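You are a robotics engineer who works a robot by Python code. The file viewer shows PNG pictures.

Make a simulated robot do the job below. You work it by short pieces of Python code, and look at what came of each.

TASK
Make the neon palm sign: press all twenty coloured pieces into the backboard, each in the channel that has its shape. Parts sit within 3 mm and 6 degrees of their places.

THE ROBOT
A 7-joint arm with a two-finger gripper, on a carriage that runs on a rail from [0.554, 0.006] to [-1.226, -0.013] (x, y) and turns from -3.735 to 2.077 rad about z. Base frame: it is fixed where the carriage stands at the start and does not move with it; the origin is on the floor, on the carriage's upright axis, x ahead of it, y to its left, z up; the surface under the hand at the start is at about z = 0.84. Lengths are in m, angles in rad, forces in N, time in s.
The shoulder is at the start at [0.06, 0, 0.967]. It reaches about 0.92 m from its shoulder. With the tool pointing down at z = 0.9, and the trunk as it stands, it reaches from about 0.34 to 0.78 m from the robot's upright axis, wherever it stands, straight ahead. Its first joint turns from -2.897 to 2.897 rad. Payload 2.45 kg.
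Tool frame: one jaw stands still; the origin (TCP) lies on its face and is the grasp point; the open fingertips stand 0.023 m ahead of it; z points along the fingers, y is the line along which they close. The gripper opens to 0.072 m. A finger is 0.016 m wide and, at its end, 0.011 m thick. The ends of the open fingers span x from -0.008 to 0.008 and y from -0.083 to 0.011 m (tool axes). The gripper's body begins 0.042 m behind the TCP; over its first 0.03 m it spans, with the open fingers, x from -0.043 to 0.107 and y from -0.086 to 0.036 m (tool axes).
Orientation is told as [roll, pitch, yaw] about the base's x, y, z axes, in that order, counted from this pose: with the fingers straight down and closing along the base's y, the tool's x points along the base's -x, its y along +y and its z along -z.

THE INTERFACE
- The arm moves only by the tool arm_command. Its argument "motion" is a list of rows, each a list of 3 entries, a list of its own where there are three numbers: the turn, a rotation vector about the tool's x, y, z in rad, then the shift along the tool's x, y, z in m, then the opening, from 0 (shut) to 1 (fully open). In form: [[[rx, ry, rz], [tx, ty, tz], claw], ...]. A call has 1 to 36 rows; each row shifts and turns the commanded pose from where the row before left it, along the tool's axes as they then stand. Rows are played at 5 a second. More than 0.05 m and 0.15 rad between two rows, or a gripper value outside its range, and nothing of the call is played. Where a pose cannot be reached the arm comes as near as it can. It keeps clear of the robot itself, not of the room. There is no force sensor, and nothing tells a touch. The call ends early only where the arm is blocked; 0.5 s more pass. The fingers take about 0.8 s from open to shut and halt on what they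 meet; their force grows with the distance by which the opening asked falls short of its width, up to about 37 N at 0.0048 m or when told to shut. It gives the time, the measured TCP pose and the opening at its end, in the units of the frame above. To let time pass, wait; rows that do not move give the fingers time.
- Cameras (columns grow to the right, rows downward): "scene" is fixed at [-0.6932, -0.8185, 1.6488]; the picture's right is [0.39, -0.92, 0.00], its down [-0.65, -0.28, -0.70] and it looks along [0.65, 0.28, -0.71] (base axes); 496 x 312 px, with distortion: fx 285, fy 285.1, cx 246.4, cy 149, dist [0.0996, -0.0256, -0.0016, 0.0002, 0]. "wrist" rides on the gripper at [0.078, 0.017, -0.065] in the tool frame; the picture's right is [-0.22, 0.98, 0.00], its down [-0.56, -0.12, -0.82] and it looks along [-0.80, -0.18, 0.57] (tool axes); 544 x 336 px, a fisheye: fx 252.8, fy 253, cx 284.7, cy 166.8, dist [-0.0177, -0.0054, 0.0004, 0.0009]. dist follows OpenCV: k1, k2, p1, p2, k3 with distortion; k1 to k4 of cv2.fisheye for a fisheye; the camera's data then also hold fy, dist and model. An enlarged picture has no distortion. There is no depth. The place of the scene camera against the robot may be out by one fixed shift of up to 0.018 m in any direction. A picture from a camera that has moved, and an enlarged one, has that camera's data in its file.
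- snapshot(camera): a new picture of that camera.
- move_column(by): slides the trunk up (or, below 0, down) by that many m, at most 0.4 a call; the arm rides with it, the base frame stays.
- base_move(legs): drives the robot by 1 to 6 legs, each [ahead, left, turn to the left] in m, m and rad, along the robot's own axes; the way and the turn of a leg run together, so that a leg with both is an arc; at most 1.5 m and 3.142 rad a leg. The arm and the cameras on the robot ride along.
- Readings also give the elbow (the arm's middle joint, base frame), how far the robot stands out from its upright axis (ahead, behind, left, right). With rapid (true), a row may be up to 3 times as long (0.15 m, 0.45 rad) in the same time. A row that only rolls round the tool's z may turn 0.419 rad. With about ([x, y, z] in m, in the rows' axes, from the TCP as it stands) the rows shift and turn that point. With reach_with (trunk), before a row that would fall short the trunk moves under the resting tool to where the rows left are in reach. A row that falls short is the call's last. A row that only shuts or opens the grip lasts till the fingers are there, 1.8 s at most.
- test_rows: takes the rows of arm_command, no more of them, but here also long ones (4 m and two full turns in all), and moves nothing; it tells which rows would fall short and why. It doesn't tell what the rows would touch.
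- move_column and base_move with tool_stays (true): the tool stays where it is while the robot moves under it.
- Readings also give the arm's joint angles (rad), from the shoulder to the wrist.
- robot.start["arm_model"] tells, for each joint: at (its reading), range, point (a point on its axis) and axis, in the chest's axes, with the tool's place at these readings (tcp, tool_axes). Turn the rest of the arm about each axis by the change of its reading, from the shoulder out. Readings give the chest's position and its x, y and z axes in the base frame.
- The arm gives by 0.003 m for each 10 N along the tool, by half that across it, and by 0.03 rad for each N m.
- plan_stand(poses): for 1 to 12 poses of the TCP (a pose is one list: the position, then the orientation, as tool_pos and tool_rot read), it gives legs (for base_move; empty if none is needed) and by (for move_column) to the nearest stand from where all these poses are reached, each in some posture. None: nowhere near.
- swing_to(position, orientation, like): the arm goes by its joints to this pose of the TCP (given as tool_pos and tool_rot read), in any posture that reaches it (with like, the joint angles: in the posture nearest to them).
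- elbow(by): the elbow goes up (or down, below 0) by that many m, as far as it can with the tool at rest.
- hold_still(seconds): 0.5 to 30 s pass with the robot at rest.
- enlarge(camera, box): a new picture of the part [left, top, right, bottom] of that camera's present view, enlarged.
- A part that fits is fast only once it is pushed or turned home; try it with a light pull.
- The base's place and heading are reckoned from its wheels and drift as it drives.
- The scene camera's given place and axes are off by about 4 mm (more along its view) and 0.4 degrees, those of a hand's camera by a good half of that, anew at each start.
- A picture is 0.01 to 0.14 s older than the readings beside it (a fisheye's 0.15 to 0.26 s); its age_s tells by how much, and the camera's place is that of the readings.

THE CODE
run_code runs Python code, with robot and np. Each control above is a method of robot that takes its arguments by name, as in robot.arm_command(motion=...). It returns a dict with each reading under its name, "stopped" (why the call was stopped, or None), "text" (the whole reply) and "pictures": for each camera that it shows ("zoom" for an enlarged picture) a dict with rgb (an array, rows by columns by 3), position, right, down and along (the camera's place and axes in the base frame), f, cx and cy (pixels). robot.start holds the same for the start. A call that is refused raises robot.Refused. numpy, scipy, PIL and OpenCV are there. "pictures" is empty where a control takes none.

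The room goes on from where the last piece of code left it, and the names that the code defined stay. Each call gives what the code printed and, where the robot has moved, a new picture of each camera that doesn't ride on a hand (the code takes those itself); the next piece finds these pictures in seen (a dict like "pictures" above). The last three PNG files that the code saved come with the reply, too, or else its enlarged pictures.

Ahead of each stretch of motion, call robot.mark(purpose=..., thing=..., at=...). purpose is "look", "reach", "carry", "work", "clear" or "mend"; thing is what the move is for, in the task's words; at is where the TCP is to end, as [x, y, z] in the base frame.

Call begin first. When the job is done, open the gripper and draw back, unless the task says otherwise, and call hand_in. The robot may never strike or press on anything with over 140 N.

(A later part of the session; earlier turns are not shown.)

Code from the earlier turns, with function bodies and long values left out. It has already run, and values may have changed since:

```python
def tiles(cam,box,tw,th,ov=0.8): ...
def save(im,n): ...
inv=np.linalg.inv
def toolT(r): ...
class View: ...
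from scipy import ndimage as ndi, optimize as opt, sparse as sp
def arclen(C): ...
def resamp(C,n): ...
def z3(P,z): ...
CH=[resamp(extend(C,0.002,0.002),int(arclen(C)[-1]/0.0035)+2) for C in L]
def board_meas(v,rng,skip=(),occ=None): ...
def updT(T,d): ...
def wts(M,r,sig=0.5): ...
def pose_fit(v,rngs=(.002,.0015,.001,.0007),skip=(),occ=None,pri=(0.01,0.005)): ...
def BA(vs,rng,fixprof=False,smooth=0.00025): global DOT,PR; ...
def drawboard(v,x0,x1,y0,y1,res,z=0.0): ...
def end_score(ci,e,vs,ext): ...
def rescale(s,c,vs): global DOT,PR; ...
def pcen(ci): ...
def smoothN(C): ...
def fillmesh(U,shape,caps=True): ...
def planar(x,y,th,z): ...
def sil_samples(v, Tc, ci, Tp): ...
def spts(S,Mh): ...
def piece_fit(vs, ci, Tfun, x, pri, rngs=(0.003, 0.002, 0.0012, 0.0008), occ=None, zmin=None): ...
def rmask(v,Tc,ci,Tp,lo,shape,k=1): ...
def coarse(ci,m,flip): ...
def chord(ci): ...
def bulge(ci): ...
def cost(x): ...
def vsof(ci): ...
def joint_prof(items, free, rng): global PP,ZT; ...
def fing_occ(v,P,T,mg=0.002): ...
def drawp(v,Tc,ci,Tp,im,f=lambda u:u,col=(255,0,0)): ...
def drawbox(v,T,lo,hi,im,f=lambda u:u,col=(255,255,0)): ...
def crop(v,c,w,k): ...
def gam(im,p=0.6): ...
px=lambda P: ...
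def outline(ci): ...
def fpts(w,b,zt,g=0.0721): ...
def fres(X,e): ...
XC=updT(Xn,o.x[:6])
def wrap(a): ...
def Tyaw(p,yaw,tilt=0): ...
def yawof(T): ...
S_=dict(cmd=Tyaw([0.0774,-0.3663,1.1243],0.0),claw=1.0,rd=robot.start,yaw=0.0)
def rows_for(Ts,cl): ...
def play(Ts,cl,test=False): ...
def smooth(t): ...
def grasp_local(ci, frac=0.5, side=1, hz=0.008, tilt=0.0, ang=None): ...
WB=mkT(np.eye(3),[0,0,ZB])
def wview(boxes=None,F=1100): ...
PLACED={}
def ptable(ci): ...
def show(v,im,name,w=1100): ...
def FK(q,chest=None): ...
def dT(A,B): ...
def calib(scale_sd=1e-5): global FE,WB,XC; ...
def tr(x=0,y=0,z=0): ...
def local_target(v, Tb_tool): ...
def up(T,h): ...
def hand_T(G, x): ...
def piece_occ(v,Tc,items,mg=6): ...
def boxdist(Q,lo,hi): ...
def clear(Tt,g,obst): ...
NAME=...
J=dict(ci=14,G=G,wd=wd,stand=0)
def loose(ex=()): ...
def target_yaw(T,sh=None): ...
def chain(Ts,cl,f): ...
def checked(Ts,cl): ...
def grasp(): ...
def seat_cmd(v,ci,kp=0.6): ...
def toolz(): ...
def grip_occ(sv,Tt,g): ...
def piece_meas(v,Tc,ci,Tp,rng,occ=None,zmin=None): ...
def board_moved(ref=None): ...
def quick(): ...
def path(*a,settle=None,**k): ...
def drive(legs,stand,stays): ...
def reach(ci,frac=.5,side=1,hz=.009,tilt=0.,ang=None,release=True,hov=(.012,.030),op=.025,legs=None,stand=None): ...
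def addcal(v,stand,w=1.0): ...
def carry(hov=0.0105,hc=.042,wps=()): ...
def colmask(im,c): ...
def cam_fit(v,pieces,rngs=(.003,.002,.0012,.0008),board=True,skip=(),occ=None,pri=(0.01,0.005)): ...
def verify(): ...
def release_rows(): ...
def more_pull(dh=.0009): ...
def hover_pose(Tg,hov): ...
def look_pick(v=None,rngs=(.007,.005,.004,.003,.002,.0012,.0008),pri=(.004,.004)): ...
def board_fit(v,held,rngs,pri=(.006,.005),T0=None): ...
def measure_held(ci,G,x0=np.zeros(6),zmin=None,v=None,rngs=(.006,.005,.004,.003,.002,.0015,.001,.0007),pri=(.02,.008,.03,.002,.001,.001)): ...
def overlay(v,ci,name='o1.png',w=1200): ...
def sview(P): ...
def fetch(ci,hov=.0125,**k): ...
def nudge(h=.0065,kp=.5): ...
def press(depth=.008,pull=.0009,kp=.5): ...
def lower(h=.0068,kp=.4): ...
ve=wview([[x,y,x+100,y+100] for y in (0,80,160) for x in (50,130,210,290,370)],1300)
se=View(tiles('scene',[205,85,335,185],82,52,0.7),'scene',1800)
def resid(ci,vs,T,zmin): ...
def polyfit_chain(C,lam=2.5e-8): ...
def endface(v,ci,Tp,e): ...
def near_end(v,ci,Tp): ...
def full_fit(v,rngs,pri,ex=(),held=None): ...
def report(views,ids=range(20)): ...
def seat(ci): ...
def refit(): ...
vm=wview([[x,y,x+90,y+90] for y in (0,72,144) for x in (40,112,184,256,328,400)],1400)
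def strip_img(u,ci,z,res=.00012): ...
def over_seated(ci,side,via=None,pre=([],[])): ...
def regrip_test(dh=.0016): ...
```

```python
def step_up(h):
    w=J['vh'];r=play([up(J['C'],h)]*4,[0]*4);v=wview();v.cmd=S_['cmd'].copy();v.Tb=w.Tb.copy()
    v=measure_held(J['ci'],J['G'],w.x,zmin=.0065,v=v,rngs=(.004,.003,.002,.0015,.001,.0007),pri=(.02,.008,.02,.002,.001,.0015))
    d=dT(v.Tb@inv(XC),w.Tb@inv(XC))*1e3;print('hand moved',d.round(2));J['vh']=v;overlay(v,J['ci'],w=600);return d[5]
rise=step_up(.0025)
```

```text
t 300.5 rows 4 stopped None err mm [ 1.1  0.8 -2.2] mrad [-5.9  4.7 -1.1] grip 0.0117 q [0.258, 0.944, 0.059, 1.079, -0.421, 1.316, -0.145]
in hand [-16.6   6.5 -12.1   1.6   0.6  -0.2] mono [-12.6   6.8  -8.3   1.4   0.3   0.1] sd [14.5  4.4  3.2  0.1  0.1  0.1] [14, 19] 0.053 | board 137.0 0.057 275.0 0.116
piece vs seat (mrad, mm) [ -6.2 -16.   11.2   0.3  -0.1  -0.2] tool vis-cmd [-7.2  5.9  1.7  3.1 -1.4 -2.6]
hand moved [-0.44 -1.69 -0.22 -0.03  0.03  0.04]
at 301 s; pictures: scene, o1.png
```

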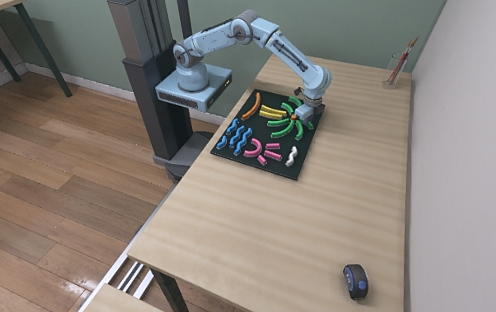

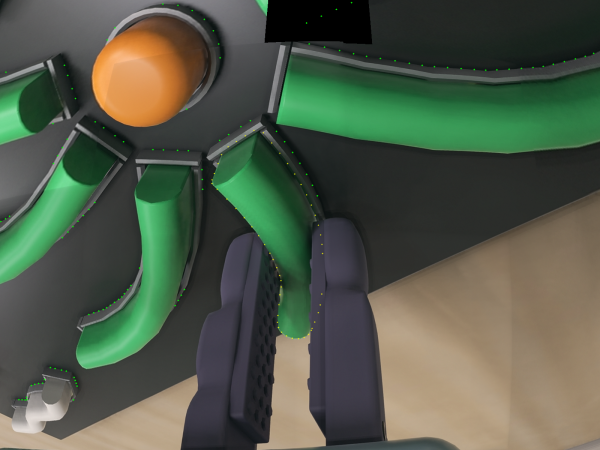

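```python
sv=J['vh'].sv;c=pcen(17)
def oo(u): return u.ortho(c[0]-.04,c[0]+.04,c[1]-.045,c[1]+.045,.012,.00012,u.Tb)
full_fit(sv,(.001,.0008),(.0005,.0007));a,b=oo(se),oo(sv)
save(np.concatenate([gam(a,.8),gam(b,.8)],1),'o1.png')
ga,gb=a[...,1].astype(float),b[...,1].astype(float);gb*=np.median(ga)/np.median(gb);save(np.stack([ga,gb,gb],-1).clip(0,255).astype(np.uint8),'o2.png')
sv.pocc=grip_occ(sv,J['vh'].Tb@inv(XC),.0117);resid(17,[se,sv],seat(17),.008)
```

```text
walls 155 0.067 pieces 245 0.093
scene 0/21:0.6 1/21:0.7 2/21:0.6 3/20:0.7 4/20:0.7 5/20:0.6 6/20:0.7 7/20:0.6 8/19:0.6 9/19:0.6 10/19:0.6 11/19:0.6 12/19:0.5 13/19:0.6 14/19:0.7 0/18:-0.2 0/20:0.6 0/22:0.7 0/24:0.3 18/5:-0.6 18/6:-0.5 18/8:-0.4 18/10:-0.3 18/12:-0.2
scene 0/21:0.0 1/21:-0.0 2/21:-0.1 3/20:-0.1 4/20:-0.1 5/20:0.1 6/20:0.1 7/20:0.3 13/19:2.6 0/18:-0.6 0/20:0.0 0/22:0.1 0/24:-0.2 18/5:-0.4 18/6:-0.1 18/8:-0.1
at 301 s; pictures: o1.png, o2.png
```

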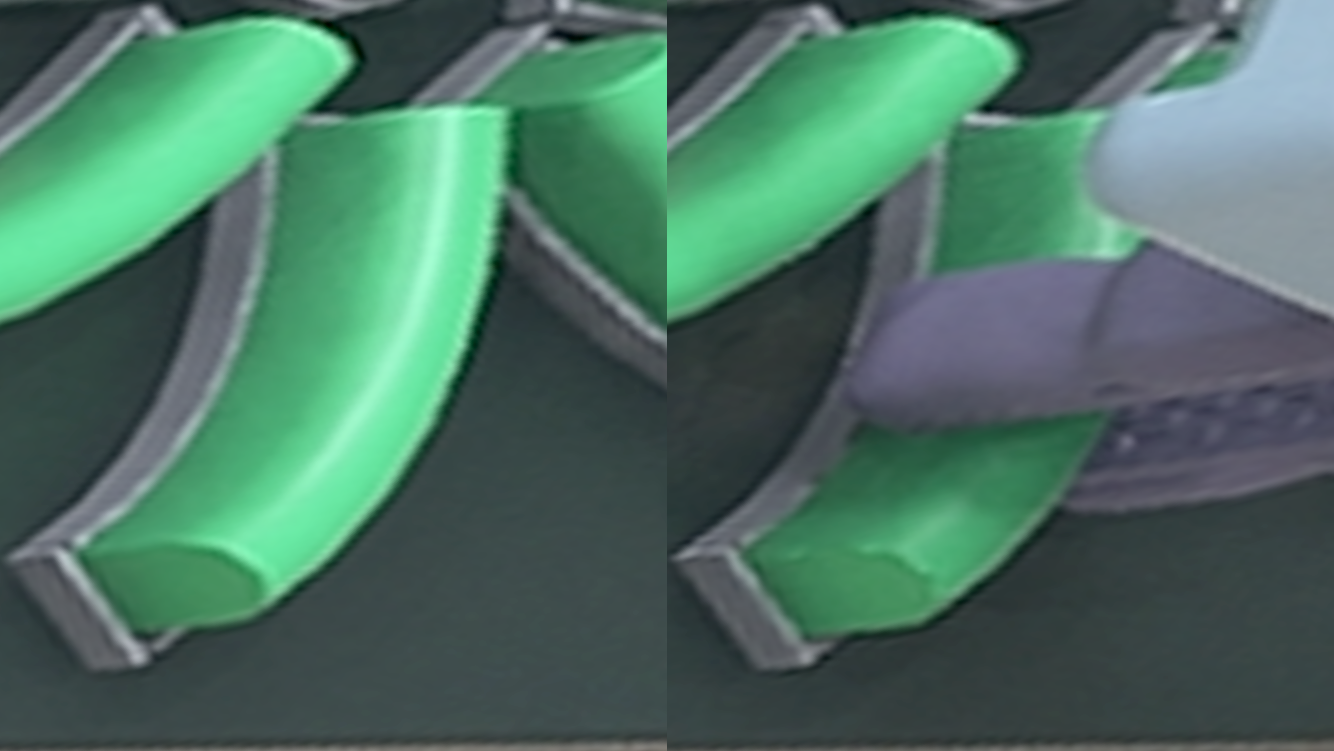

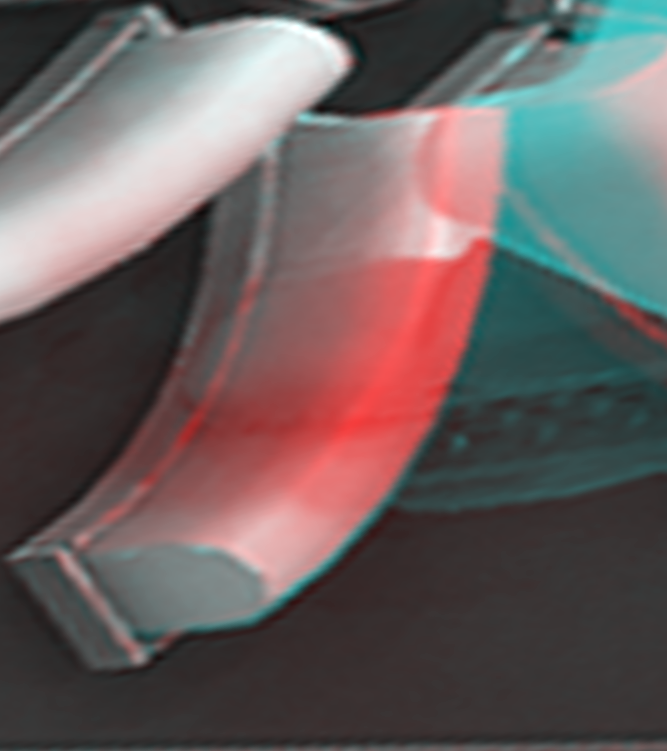

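```python
del PLACED[17];C=J['C'];w=J['vh']
r=play([up(C,h) for h in (.005,.008,.010,.010,.010,.010)],[0]*6)
v=wview();v.cmd=S_['cmd'].copy();v.Tb=inv(WB)@updT(v.cmd,np.r_[dT(toolT(r),v.cmd)[:3],.003,-.001,-.001])@XC
J['vh']=measure_held(17,J['G'],w.x,v=v);overlay(v,17,w=900)
```

```text
t 301.8 rows 6 stopped None err mm [0.2 0.5 1.1] mrad [-5.4  3.3  4.9] grip 0.0117 q [0.258, 0.934, 0.058, 1.066, -0.429, 1.344, -0.161]
in hand [  5.6  11.3 -15.    1.5   0.4  -0. ] mono [ -2.9   6.5 -15.    1.3   0.2   0.3] sd [7.2 2.8 2.3 0.1 0.1 0.1] [23, 39] 0.1 | board 134.0 0.06 283.0 0.117
piece vs seat (mrad, mm) [ 8.6  4.3 18.2 -1.2  0.4 10.7] tool vis-cmd [-5.9  7.9  5.9  2.1 -0.9  0.8]
at 302 s; pictures: scene, o1.png
```

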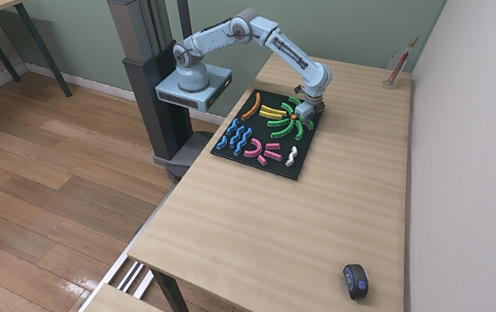

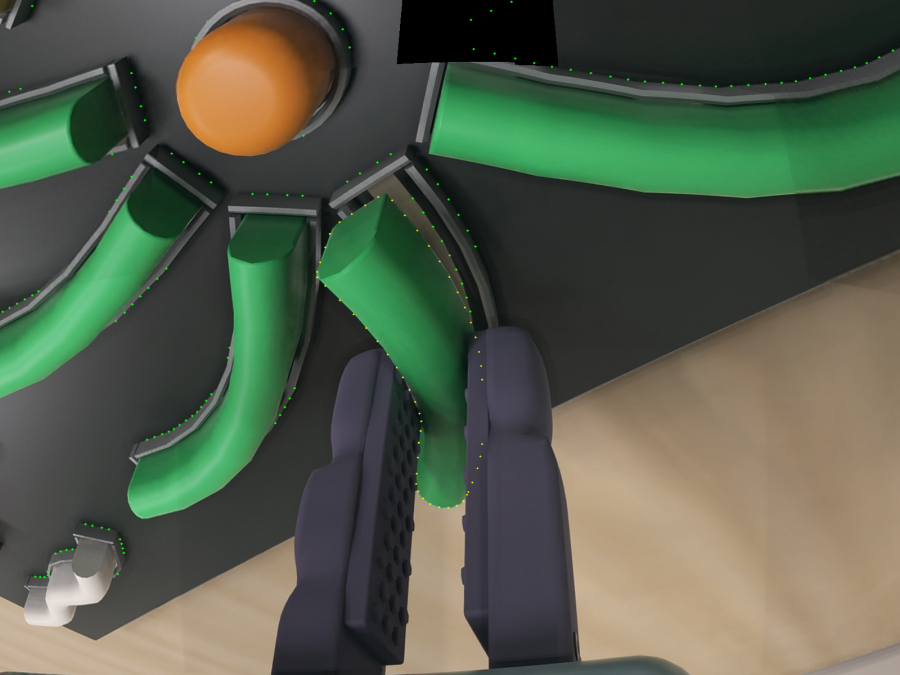

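```python
d=lower(h=.0065,kp=.5)
if np.abs(d[3:5]).max()<.001: ok=press(depth=.009,pull=.0005,kp=.3)
```

```text
t 302.7 rows 4 stopped None err mm [-0.2  1.   1. ] mrad [-1.   5.7  2.1] grip 0.0117 q [0.255, 0.939, 0.054, 1.07, -0.424, 1.335, -0.14]
in hand [ -9.3  14.8 -14.9   1.7   0.6  -0.4] mono [-10.3  10.6 -13.1   1.4   0.3   0. ] sd [10.1  2.9  2.3  0.1  0.1  0.1] [18, 37] 0.092 | board 142.0 0.056 290.0 0.123
piece vs seat (mrad, mm) [  5.7 -11.1   0.3   0.8   0.1   6.3] tool vis-cmd [-3.   6.2  6.2  2.4 -1.   0.2]
t 305.0 rows 11 stopped None err mm [1.5 1.2 0.6] mrad [-3.2  3.4  3.4] grip 0.0117 q [0.257, 0.942, 0.054, 1.08, -0.415, 1.311, -0.131]
in hand [-12.4  12.4 -19.2   1.6   0.5  -0.3] mono [-13.6  15.7 -16.4   1.6   0.6  -0.3] sd [9.1 3.5 2.9 0.1 0.1 0.1] [13, 19] 0.056 | board 144.0 0.067 277.0 0.125
piece vs seat (mrad, mm) [ -2.1 -12.9   4.    0.3  -0.1  -0.2] tool vis-cmd [-4.7  5.   5.9  2.7 -1.  -0.2]
height by hover fit 0.01 held back by mm 0.47 CHECK
at 305 s; pictures: scene, o1.png, o2.png
```

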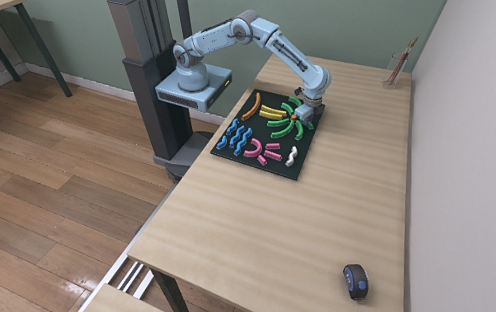

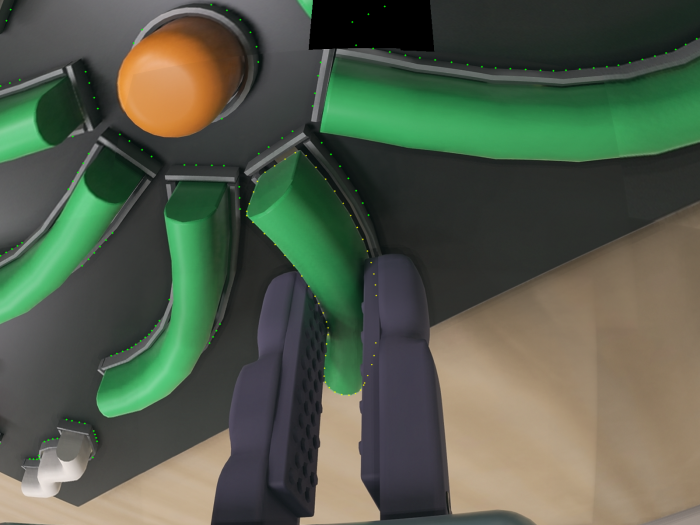

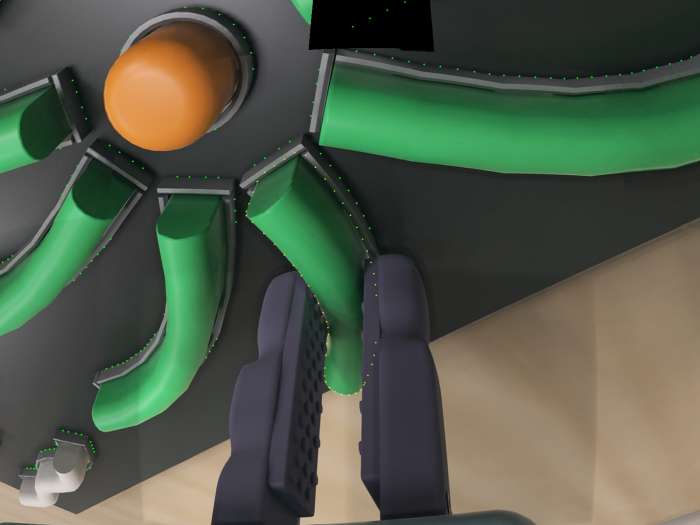

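```python
ok=more_pull(.0009)
if ok:
    A=S_['cmd'];B=up(A@tr(0,.0003,0),-.002);c=(J['wd']+.006)/.072
    robot.mark(purpose='clear',thing=NAME[17],at=up(B,.045)[:3,3].tolist())
    D=A@tr(0,.0015,0);r=play([B,B.copy(),up(D,.003),up(D,.02),up(D,.04),up(D,.045),up(D,.045),up(D,.045)],[0]+[c]*7)
    va=wview([[x,y,x+100,y+100] for y in (0,80) for x in (80,160,240,320,400)],1300);va.cmd=S_['cmd'].copy();va.Tb=inv(WB)@updT(va.cmd,np.r_[dT(toolT(r),va.cmd)[:3],.0025,-.001,0])@XC
    full_fit(va,(.004,.003,.002,.001,.0008),(.008,.006))
    se2=View(tiles('scene',[205,85,335,185],82,52,0.7),'scene',1800);se2.Tb=se.Tb.copy();full_fit(se2,(.002,.001,.0008),(.002,.003))
    report([va,se2],[17,15,16,19,12,2]);show(va,va.img,'o1.png',800)
```

```text
t 305.9 rows 4 stopped None err mm [ 1.5  1.2 -0.3] mrad [-3.2  3.4  3.4] grip 0.0117 q [0.257, 0.942, 0.054, 1.08, -0.415, 1.311, -0.131]
tool moved mm [-0.04  0.   -0.06]
LATCHED
t 307.8 rows 8 stopped None err mm [-0.2  0.7 -0.8] mrad [-5.   4.2  3.4] grip 0.0183 q [0.248, 0.904, 0.042, 1.021, -0.447, 1.433, -0.182]
walls 112 0.041 pieces 198 0.081
walls 377 0.083 pieces 690 0.137
17 green  deg [0.  0.  0.2] mm [ 0.02  0.01 -0.06] sd z 0.08 [25, 25] 0.057
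15 green  deg [-0.1 -0.  -0.5] mm [-0.08 -0.01 -0.02] sd z 0.06 [43, 41] 0.083
16 green  deg [-0.   0.1 -0.2] mm [-0.08 -0.04 -0.09] sd z 0.16 [36, 11] 0.042
19 orange deg [-0. -0.  0.] mm [0.08 0.01 0.38] sd z 0.07 [54, 28] 0.037
12 green  deg [ 0.  -0.1 -0. ] mm [-0.03 -0.   -0.04] sd z 0.05 [52, 52] 0.055
 2 orange deg [-0.  -0.1  0.1] mm [ 0.17 -0.19 -0.4 ] sd z 1.19 [70] 0.079
at 308 s; pictures: scene, o2.png, o1.png
```

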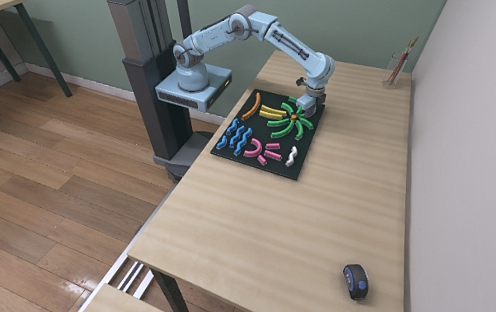

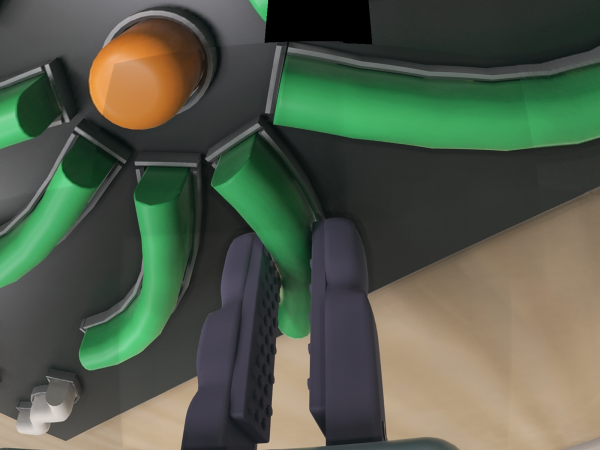

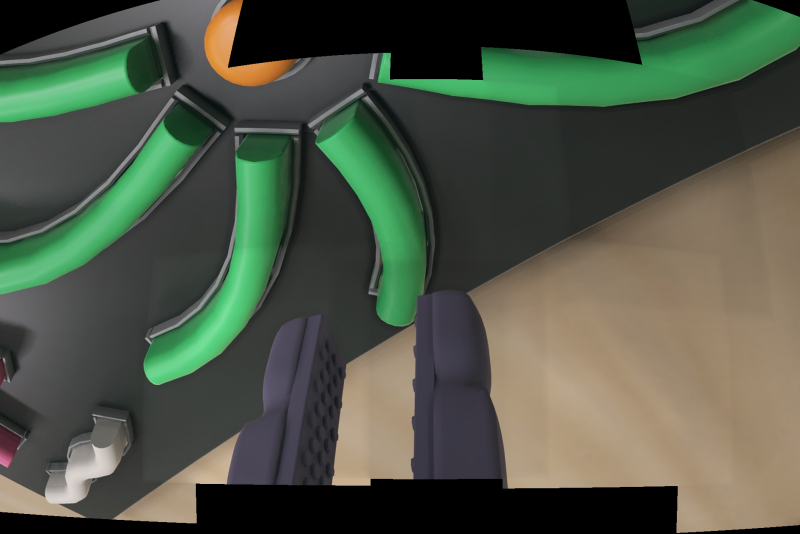

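```python
J['eb']=np.array([.0015,.002]);over_seated(2,-1)
vb=J['v'];full_fit(vb,(.001,.0008),(.004,.004),ex=(2,));vb.pocc=None
report([ve,vm,vb,se],[2,0,1,3,4,6]);resid(2,[vb],seat(2),.008)
```

```text
t 310.5 rows 13 stopped None err mm [-2.3  0.9  0.8] mrad [-1.1  6.8  1.8] grip 0.0183 q [0.161, 0.443, -0.209, 2.044, -0.066, 0.773, 0.89]
(181, np.float64(0.072), 316, np.float64(0.095)) [-2.2  7.4  6.5 -0.2  1.  -0.2]
clear (np.float64(4.7), 'F4')
walls 213 0.046 pieces 285 0.078
 2 orange deg [-0.2 -0.1  0.1] mm [-0.16 -0.34 -0.3 ] sd z 0.05 [52, 68, 59, 70] 0.07
 0 blue   deg [0.  0.1 0.6] mm [-0.18  0.1  -0.05] sd z 0.06 [27, 7, 38] 0.117
 1 blue   deg [-0.  -0.  -0.5] mm [ 0.19  0.08 -0.15] sd z 0.06 [27, 32] 0.083
 3 blue   deg [ 0.  -0.1 -0.1] mm [-0.09  0.09 -0.11] sd z 0.06 [32, 43] 0.074
 4 yellow deg [-0.  -0.   0.1] mm [-0.02  0.05 -0.05] sd z 0.04 [45, 44, 43, 43] 0.056
 6 yellow deg [-0.1 -0.  -0.1] mm [ 0.    0.02 -0.09] sd z 0.04 [41, 40, 40, 28] 0.051
wrist 13/6:0.2 14/7:0.3 15/7:0.4 16/7:0.5 17/7:0.4 18/7:0.5 19/7:0.4 20/7:0.4 21/7:0.2 22/8:0.5 23/8:0.5 24/8:0.3 25/8:0.3 26/8:0.5 27/8:0.5 28/8:0.4 29/8:0.4 30/8:0.4 31/8:0.4 32/8:0.4 33/8:0.4 34/8:0.4 35/8:0.4 36/8:0.4 37/8:0.4 38/8:0.4 39/8:0.4 40/8:0.4 41/8:0.4 42/8:0.4 43/8:0.3 44/8:0.3 45/8:0.3 46/8:0.3 47/8:0.3 48/8:0.3 49/8:0.2 50/8:0.2 51/8:0.2 52/8:0.2 53/8:0.3 54/8:0.4 55/8:0.4 0/5:0.3 0/6:0.5 0/8:0.6 0/10:0.6 0/12:0.6 0/14:0.6 0/16:0.2 0/18:0.1 56/8:0.7 56/10:0.6 56/12:0.5 56/14:0.5 56/16:0.4 56/18:0.4 56/20:0.3 56/22:0.2 56/24:-0.2
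at 311 s; pictures: scene, o1.png
```

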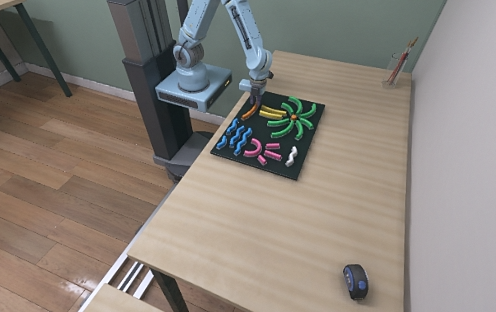

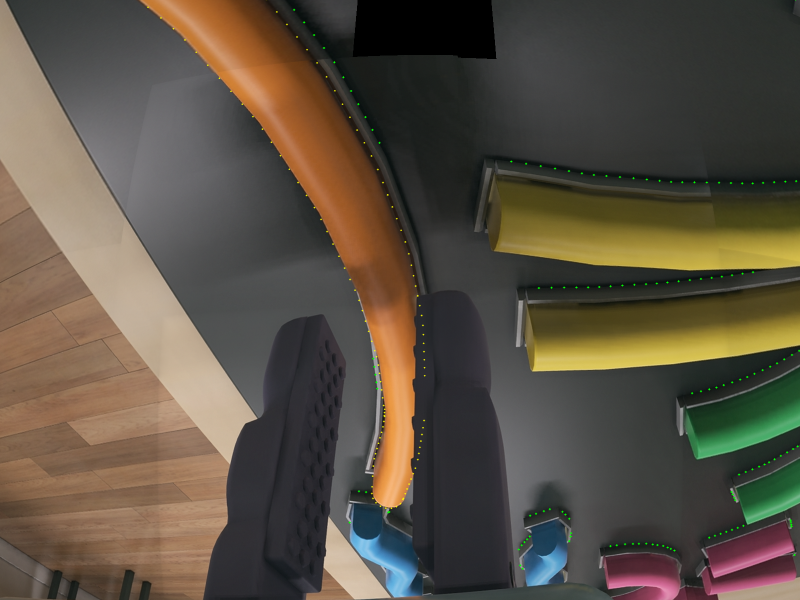

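```python
del PLACED[2];ci=2;G=J['G'];Tg,e=local_target(vb,seat(2)@G);B=Tg@tr(0,.0018,0);C=Tg@tr(0,-.0003,0);c=S_['claw'];J['C']=C
Ts=[up(B,.016),up(B,.009),up(B,.003),B,C,C]+[up(C,h) for h in (-.004,-.009,-.009,-.004,-.001,.0008,.0008,.0008)]
r=play(Ts,[c]*5+[0]*9)
w=wview();w.cmd=S_['cmd'].copy();w.Tb=seat(ci)@G@XC
w=J['vp']=J['vh']=measure_held(ci,G,np.zeros(6),zmin=.0065,v=w,rngs=(.004,.003,.002,.0015,.001,.0007),pri=(.02,.008,.02,.002,.001,.0015));overlay(w,ci,w=700)
```

```text
t 314.1 rows 14 stopped None err mm [ 0.7  1.6 -0.5] mrad [0.2 7.5 2.9] grip 0.0114 q [0.169, 0.471, -0.201, 2.072, -0.028, 0.714, 0.894]
in hand [-4.7  1.4  1.2 -0.7  0.5  0.1] mono [-12.3   3.    3.1  -0.8   0.6  -0.3] sd [5.6 2.2 1.5 0.1 0.1 0.2] [50, 42] 0.057 | board 125.0 0.047 182.0 0.062
piece vs seat (mrad, mm) [-0.8  0.  -1.9 -0.  -0.  -0.1] tool vis-cmd [ 1.   9.1  5.4  0.4  1.  -1.2]
at 314 s; pictures: scene, o1.png
```

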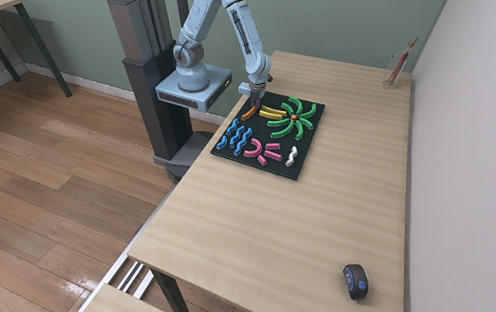

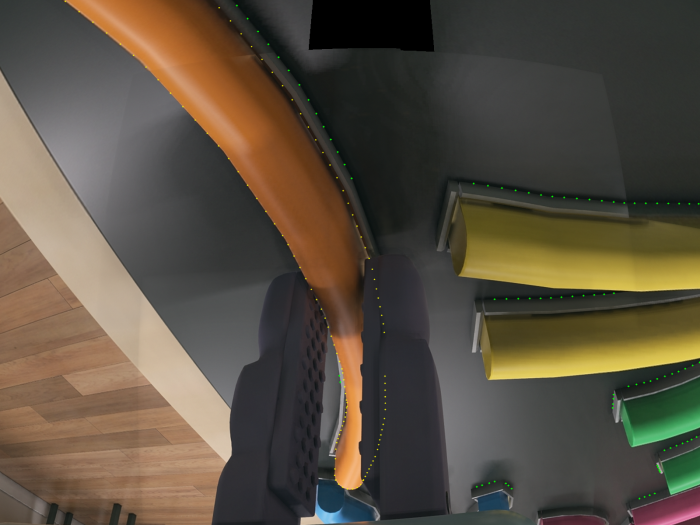

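```python
PLACED[2]=True;C=J['C'];B=up(C@tr(0,.0003,0),-.0012);c=(J['wd']+.0075)/.072;D=C@tr(0,.0022,0)
Ts=[B,B.copy(),D,up(D,.008)];cl=[0,c,c,c];Tm=Tyaw([0.075,-0.475,0.955],-3.12)
Ts,cl=chain(Ts,cl,lambda:path([up(D,.055)[:3,3]],Tm,claw=1.0,cw=(.45,1),settle=3,rad=.03));checked(Ts,cl)
robot.mark(purpose='clear',thing=NAME[2],at=Ts[5][:3,3].tolist());play(Ts[:6],cl[:6])
robot.mark(purpose='look',thing=NAME[1],at=Tm[:3,3].tolist());r=play(Ts[6:],cl[6:])
vc=wview([[x,y,x+100,y+100] for y in (0,80) for x in (80,160,240,320,400)],1300);vc.cmd=S_['cmd'].copy();vc.Tb=inv(WB)@updT(vc.cmd,np.r_[dT(toolT(r),vc.cmd)[:3],.001,.001,0])@XC
full_fit(vc,(.005,.004,.003,.002,.001,.0008),(.008,.006))
se3=View(tiles('scene',[205,85,335,185],82,52,0.7),'scene',1800);se3.Tb=se.Tb.copy();full_fit(se3,(.002,.001,.0008),(.002,.003))
report([vc,se,vm],[1,0,3,5,7,11,14,13]);report([vc,se3],[2]);show(vc,vc.img,'o1.png',1000)
```

```text
t 316.0 rows 6 stopped None err mm [-0.4 -1.  -0.8] mrad [0.7 6.1 1.3] grip 0.019 q [0.168, 0.393, -0.229, 1.995, -0.112, 0.897, 0.848]
t 317.6 rows 8 stopped None err mm [-0.6  0.   0.6] mrad [-0.1  5.  -1. ] grip 0.072 q [0.469, 0.545, -0.257, 1.662, -0.145, 1.115, 0.469]
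walls 147 0.05 pieces 299 0.098
walls 410 0.086 pieces 738 0.121
 1 blue   deg [-0.  -0.  -0.5] mm [ 0.11  0.06 -0.12] sd z 0.06 [28, 32, 28] 0.073
 0 blue   deg [0.  0.2 0.7] mm [-0.1   0.01  0.01] sd z 0.06 [38, 38, 26] 0.116
 3 blue   deg [ 0.  -0.  -0.1] mm [-0.02  0.1  -0.1 ] sd z 0.06 [29, 43, 32] 0.098
 5 blue   deg [ 0.  -0.1  0.2] mm [-0.11  0.04 -0.08] sd z 0.05 [47, 57, 36] 0.104
 7 pink   deg [-0.1 -0.1 -0.1] mm [ 0.05 -0.11 -0.04] sd z 0.04 [44, 53, 33] 0.061
11 pink   deg [-0.  0.  0.] mm [ 0.06 -0.   -0.07] sd z 0.06 [22, 23] 0.066
14 pink   deg [-0.   0.   0.3] mm [-0.07 -0.09 -0.04] sd z 0.05 [30, 31] 0.032
13 pink   deg [0.  0.  0.3] mm [-0.05 -0.03 -0.04] sd z 0.05 [26, 24] 0.03
 2 orange deg [-0.  -0.3 -0.2] mm [-1.13 -0.2   0.47] sd z 1.25 [60] 0.057
at 318 s; pictures: scene, o1.png
```

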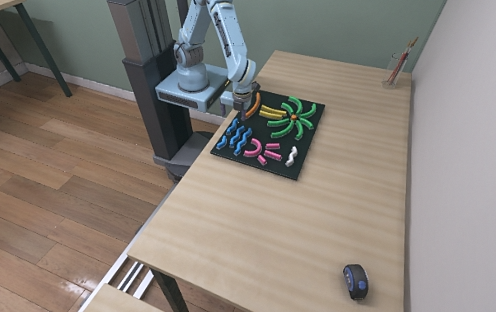

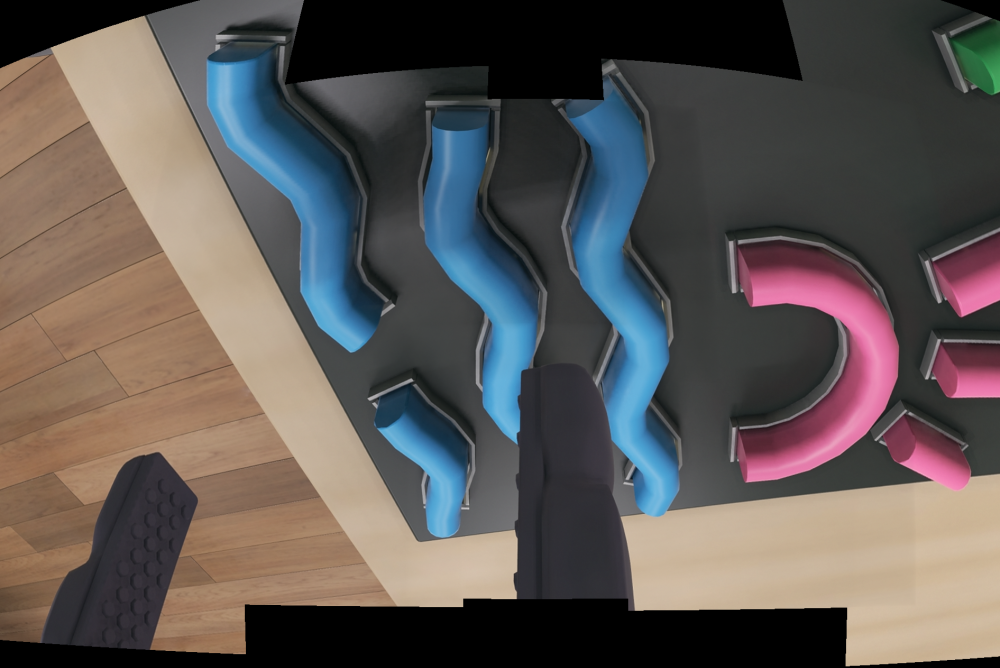

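```python
Te=Tyaw([0.34,-0.42,1.07],-2.9)
robot.mark(purpose='clear',thing='neon palm sign',at=[0.34,-0.42,1.07])
Ts,cl=path([],Te,settle=3);checked(Ts,cl);r=play(Ts,cl)
print(r['text'][:600])
vf=wview([[x,y,x+100,y+100] for y in (0,80,160) for x in (50,130,210,290,370)],1300);vf.cmd=S_['cmd'].copy();vf.Tb=inv(WB)@updT(vf.cmd,np.r_[dT(toolT(r),vf.cmd)[:3],.002,.002,-.001])@XC;full_fit(vf,(.006,.004,.003,.002,.001,.0008),(.008,.006))
sf=View(tiles('scene',[205,85,335,185],82,52,0.7),'scene',1800);sf.Tb=se.Tb.copy();full_fit(sf,(.002,.001,.0008),(.002,.003));report([vf,sf])
from PIL import Image
p=robot.snapshot(camera='wrist')['pictures']['wrist']
Image.fromarray(p['rgb']).resize((1088,672),Image.LANCZOS).save('wf.png')
z=robot.enlarge(camera='scene',box=[195,75,345,195])['pictures']['zoom']
Image.fromarray(z['rgb']).save('sfz.png')
```

```text
t 320.1 rows 12 stopped None err mm [0.5 3.2 0.9] mrad [-6.5  5.6 -5. ] grip 0.072 q [0.023, 0.052, -0.12, 2.004, -0.351, 1.269, 0.836]
t: 320.1
tool_pos: [0.3405, -0.4168, 1.0709]
tool_rot: [0.005, -0.007, -2.905]
grip_width: 0.072
joint angles: [0.023, 0.052, -0.12, 2.004, -0.351, 1.269, 0.836]
elbow: [0.3851, -0.1151, 1.3706]
joints allow a turn about the tool's z of: [2.094, -3.84]
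trunk travel left (down, up): [-0.45, 0.14]
robot x, y, heading: [0.3911, 0.0021, -1.572]
stands out: [0.481, 0.228, 0.373, 1.83]
chest position: [0.3922, 0.0046, 0.9671]
chest axes: [[-0.001, -1.0, -0.0001], [1.0, -0.001, 0.0], [0.0, -0.0001, 1.0]]
walls 343 0.055 pieces 539 0.093
walls 389 0.087 pieces 741 0.123
 0 blue   deg [-0.  -0.1  0.3] mm [-0.64 -0.11  0.27] sd z 1.36 [38] 0.13
 1 blue   deg [-0.   0.  -0.5] mm [ 0.16  0.08 -0.1 ] sd z 1.48 [32] 0.101
 2 orange deg [-0.  -0.1 -0. ] mm [-0.22 -0.05  0.14] sd z 0.08 [53, 71] 0.076
 3 blue   deg [ 0.  -0.1 -0.4] mm [-0.86 -0.17  0.55] sd z 1.37 [43] 0.078
 4 yellow deg [ 0. -0.  0.] mm [ 0.01  0.12 -0.09] sd z 0.04 [44, 43] 0.035
 5 blue   deg [-0.   0.1  0.3] mm [-0.18 -0.03  0.02] sd z 0.07 [17, 56] 0.103
 6 yellow deg [ 0.   0.  -0.2] mm [-0.09  0.01 -0.21] sd z 0.06 [41, 29] 0.035
 7 pink   deg [-0.1 -0.1 -0.1] mm [ 0.12 -0.11 -0.05] sd z 0.04 [41, 53] 0.081
 8 green  deg [-0.  -0.  -0.1] mm [-0.15 -0.05 -0.09] sd z 0.04 [31, 43] 0.037
 9 green  deg [ 0.1 -0.1 -0.4] mm [-0.04 -0.11 -0.01] sd z 0.08 [36, 35] 0.064
10 green  deg [ 0.1  0.  -0.5] mm [0.02 0.04 0.07] sd z 0.06 [51, 54] 0.097
11 pink   deg [ 0. -0.  0.] mm [ 0.11  0.03 -0.08] sd z 0.06 [23, 23] 0.075
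12 green  deg [-0.  -0.1 -0. ] mm [-0.1  -0.03  0.02] sd z 0.04 [44, 52] 0.042
13 pink   deg [-0.  -0.   0.3] mm [-0.03  0.05 -0.08] sd z 0.05 [26, 24] 0.035
14 pink   deg [ 0.  -0.   0.2] mm [-0.02  0.01 -0.09] sd z 0.04 [31, 31] 0.032
15 green  deg [-0.1  0.2 -0.6] mm [-0.   -0.09  0.01] sd z 0.07 [42, 40] 0.059
16 green  deg [-0.  0. -0.] mm [-0.03 -0.06  0.  ] sd z 0.05 [23, 45] 0.051
17 green  deg [ 0.2 -0.1  0.2] mm [ 0.02  0.09 -0.12] sd z 0.08 [30, 25] 0.062
18 white  deg [-0.   0.   0.1] mm [-0.09 -0.1  -0.05] sd z 0.06 [37, 31] 0.068
19 orange deg [-0. -0.  0.] mm [-0.04  0.03  0.39] sd z 0.06 [31, 28] 0.06
at 320 s; pictures: scene, wf.png, sfz.png
```

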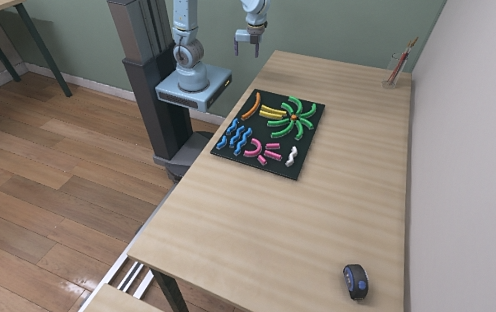

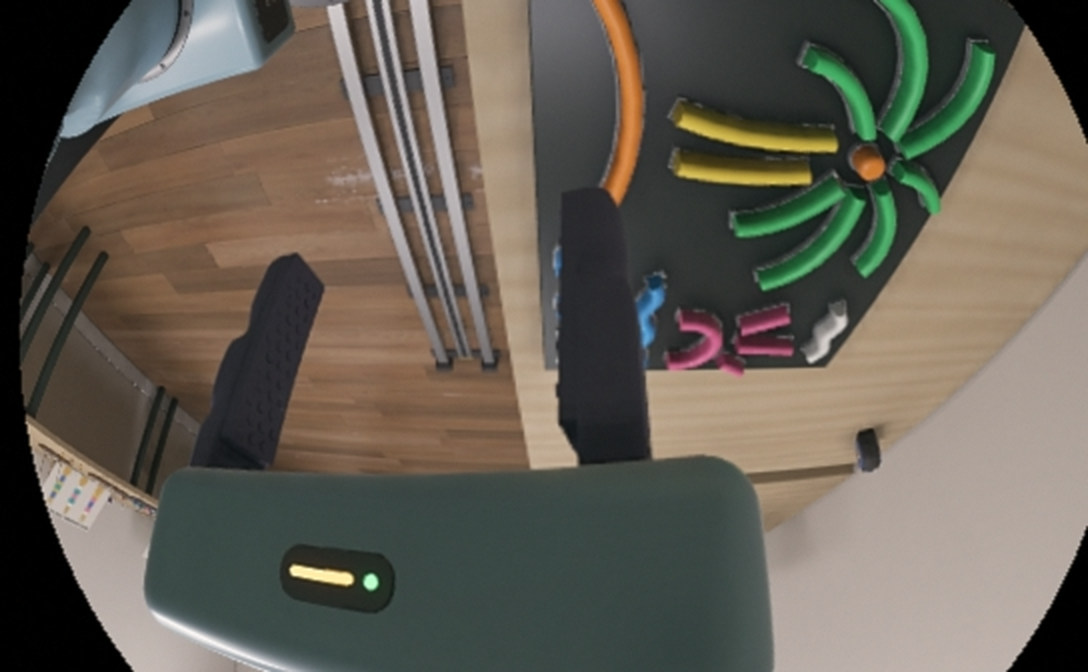

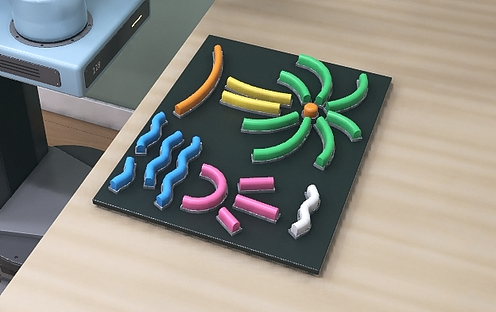

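```python
print('earlier scene only'); report([se])
print('now scene only'); report([sf])
print(np.round(se.Tb,4)); print(np.round(sf.Tb,4))
z=robot.enlarge(camera='scene',box=[208,112,272,164])['pictures']['zoom']
Image.fromarray(z['rgb']).resize((992,int(992*z['rgb'].shape[0]/z['rgb'].shape[1])),Image.LANCZOS).save('waves.png')
```

```text
earlier scene only
 0 blue   deg [-0.  -0.1  0.3] mm [-0.64 -0.06  0.31] sd z 1.36 [38] 0.139
 1 blue   deg [-0.   0.  -0.5] mm [0.05 0.07 0.01] sd z 1.48 [32] 0.105
 2 orange deg [-0.  -0.1  0.1] mm [ 0.13 -0.19 -0.41] sd z 1.19 [70] 0.079
 3 blue   deg [ 0.  -0.1 -0.4] mm [-0.88 -0.15  0.59] sd z 1.37 [43] 0.082
 4 yellow deg [-0.   0.  -0.2] mm [ 0.78  0.45 -0.69] sd z 1.07 [43] 0.024
 5 blue   deg [-0.   0.   0.3] mm [ 0.38  0.32 -0.59] sd z 1.32 [56] 0.132
 6 yellow deg [-0.   0.  -0.5] mm [ 0.81  0.43 -0.99] sd z 1.16 [28] 0.076
 7 pink   deg [ 0.  0. -0.] mm [-0.37 -0.27  0.44] sd z 1.16 [53] 0.06
 8 green  deg [-0.  -0.  -0.1] mm [-0.94 -0.24  0.61] sd z 1.13 [43] 0.053
 9 green  deg [ 0.   0.  -0.3] mm [ 0.03 -0.04  0.  ] sd z 1.28 [35] 0.063
10 green  deg [-0.1  0.1 -0.5] mm [ 0.32  0.09 -0.09] sd z 1.17 [54] 0.081
11 pink   deg [ 0. -0.  0.] mm [-0.2  -0.21  0.18] sd z 1.68 [22] 0.059
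12 green  deg [0.  0.  0.2] mm [ 0.32  0.04 -0.33] sd z 1.26 [52] 0.045
13 pink   deg [-0.  -0.   0.1] mm [ 0.71  0.06 -0.75] sd z 1.48 [23] 0.058
14 pink   deg [-0.   0.   0.1] mm [ 0.32  0.03 -0.48] sd z 1.49 [30] 0.043
15 green  deg [-0.   0.1 -0.6] mm [ 0.18  0.03 -0.26] sd z 1.35 [41] 0.095
16 green  deg [0.  0.1 0.1] mm [ 0.69  0.   -0.45] sd z 1.22 [45] 0.051
17 green  deg [-0.   0.   0.3] mm [ 0.02  0.49 -0.68] sd z 1.35 [25] 0.042
18 white  deg [0.  0.  0.2] mm [-0.19 -0.15  0.04] sd z 1.47 [31] 0.062
19 orange deg [-0. -0.  0.] mm [0.04 0.16 0.45] sd z 1.36 [28] 0.054
now scene only
 0 blue   deg [-0.  -0.1  0.3] mm [-0.64 -0.11  0.27] sd z 1.36 [38] 0.13
 1 blue   deg [-0.   0.  -0.5] mm [ 0.16  0.08 -0.1 ] sd z 1.48 [32] 0.101
 2 orange deg [-0.  -0.1 -0.1] mm [ 0.08  0.07 -0.12] sd z 1.19 [71] 0.071
 3 blue   deg [ 0.  -0.1 -0.4] mm [-0.86 -0.17  0.55] sd z 1.37 [43] 0.078
 4 yellow deg [-0.   0.  -0.1] mm [ 0.75  0.4  -0.69] sd z 1.07 [43] 0.03
 5 blue   deg [-0.   0.1  0.3] mm [ 0.3   0.24 -0.51] sd z 1.32 [55] 0.113
 6 yellow deg [-0.1  0.  -0.5] mm [ 1.31  0.62 -1.44] sd z 1.11 [29] 0.092
 7 pink   deg [ 0.  0. -0.] mm [-0.27 -0.23  0.31] sd z 1.16 [53] 0.061
 8 green  deg [-0.  -0.  -0.1] mm [-0.94 -0.25  0.59] sd z 1.13 [43] 0.053
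 9 green  deg [ 0.   0.  -0.3] mm [ 0.03 -0.09 -0.04] sd z 1.28 [35] 0.055
10 green  deg [-0.1  0.1 -0.6] mm [ 0.34  0.05 -0.14] sd z 1.17 [54] 0.078
11 pink   deg [ 0. -0. -0.] mm [-0.17 -0.19  0.18] sd z 1.68 [22] 0.042
12 green  deg [0.  0.  0.1] mm [ 0.32  0.05 -0.36] sd z 1.26 [52] 0.061
13 pink   deg [-0.  -0.   0.1] mm [ 0.64  0.06 -0.69] sd z 1.47 [23] 0.055
14 pink   deg [-0.   0.   0.1] mm [ 0.36  0.07 -0.52] sd z 1.49 [30] 0.041
15 green  deg [-0.   0.1 -0.6] mm [ 0.21  0.04 -0.3 ] sd z 1.35 [41] 0.086
16 green  deg [0.  0.1 0.1] mm [ 0.69 -0.03 -0.46] sd z 1.22 [45] 0.048
17 green  deg [-0.   0.   0.1] mm [ 0.16  0.06 -0.23] sd z 1.35 [25] 0.052
18 white  deg [0.  0.1 0.2] mm [-0.17 -0.11  0.03] sd z 1.47 [31] 0.056
19 orange deg [-0. -0.  0.] mm [0.01 0.18 0.46] sd z 1.36 [28] 0.06
[[ 0.4007 -0.6535  0.6422 -0.6995]
 [-0.9162 -0.2839  0.2827 -0.8321]
 [-0.0024 -0.7017 -0.7125  0.781 ]
 [ 0.      0.      0.      1.    ]]
[[ 0.4005 -0.6535  0.6423 -0.6994]
 [-0.9163 -0.2841  0.2823 -0.8317]
 [-0.0021 -0.7016 -0.7126  0.7809]
 [ 0.      0.      0.      1.    ]]
at 320 s; pictures: waves.png
```

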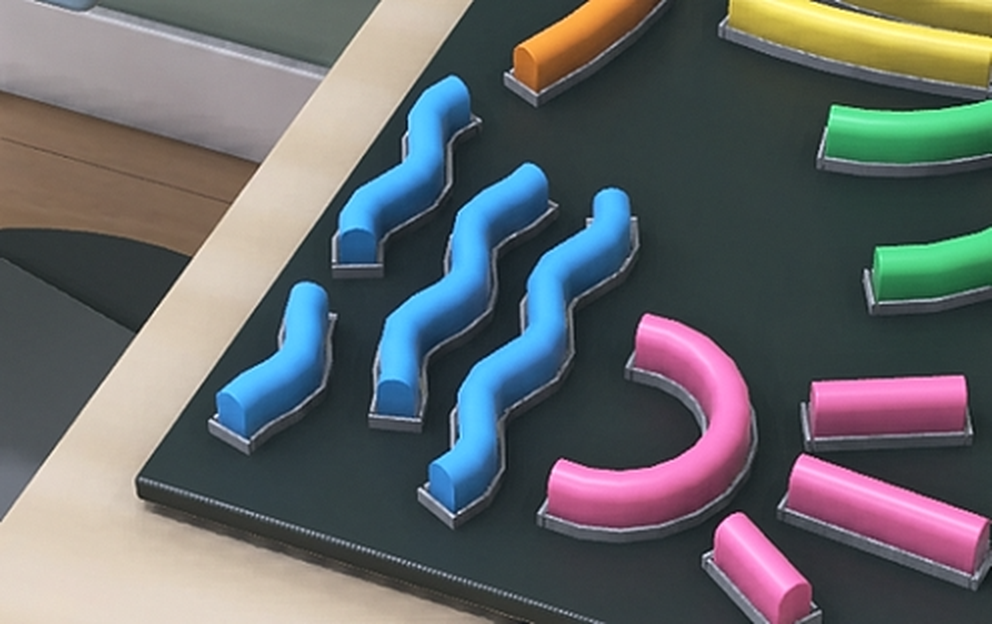

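Request:
hand_in()

```text
Handed in.
```

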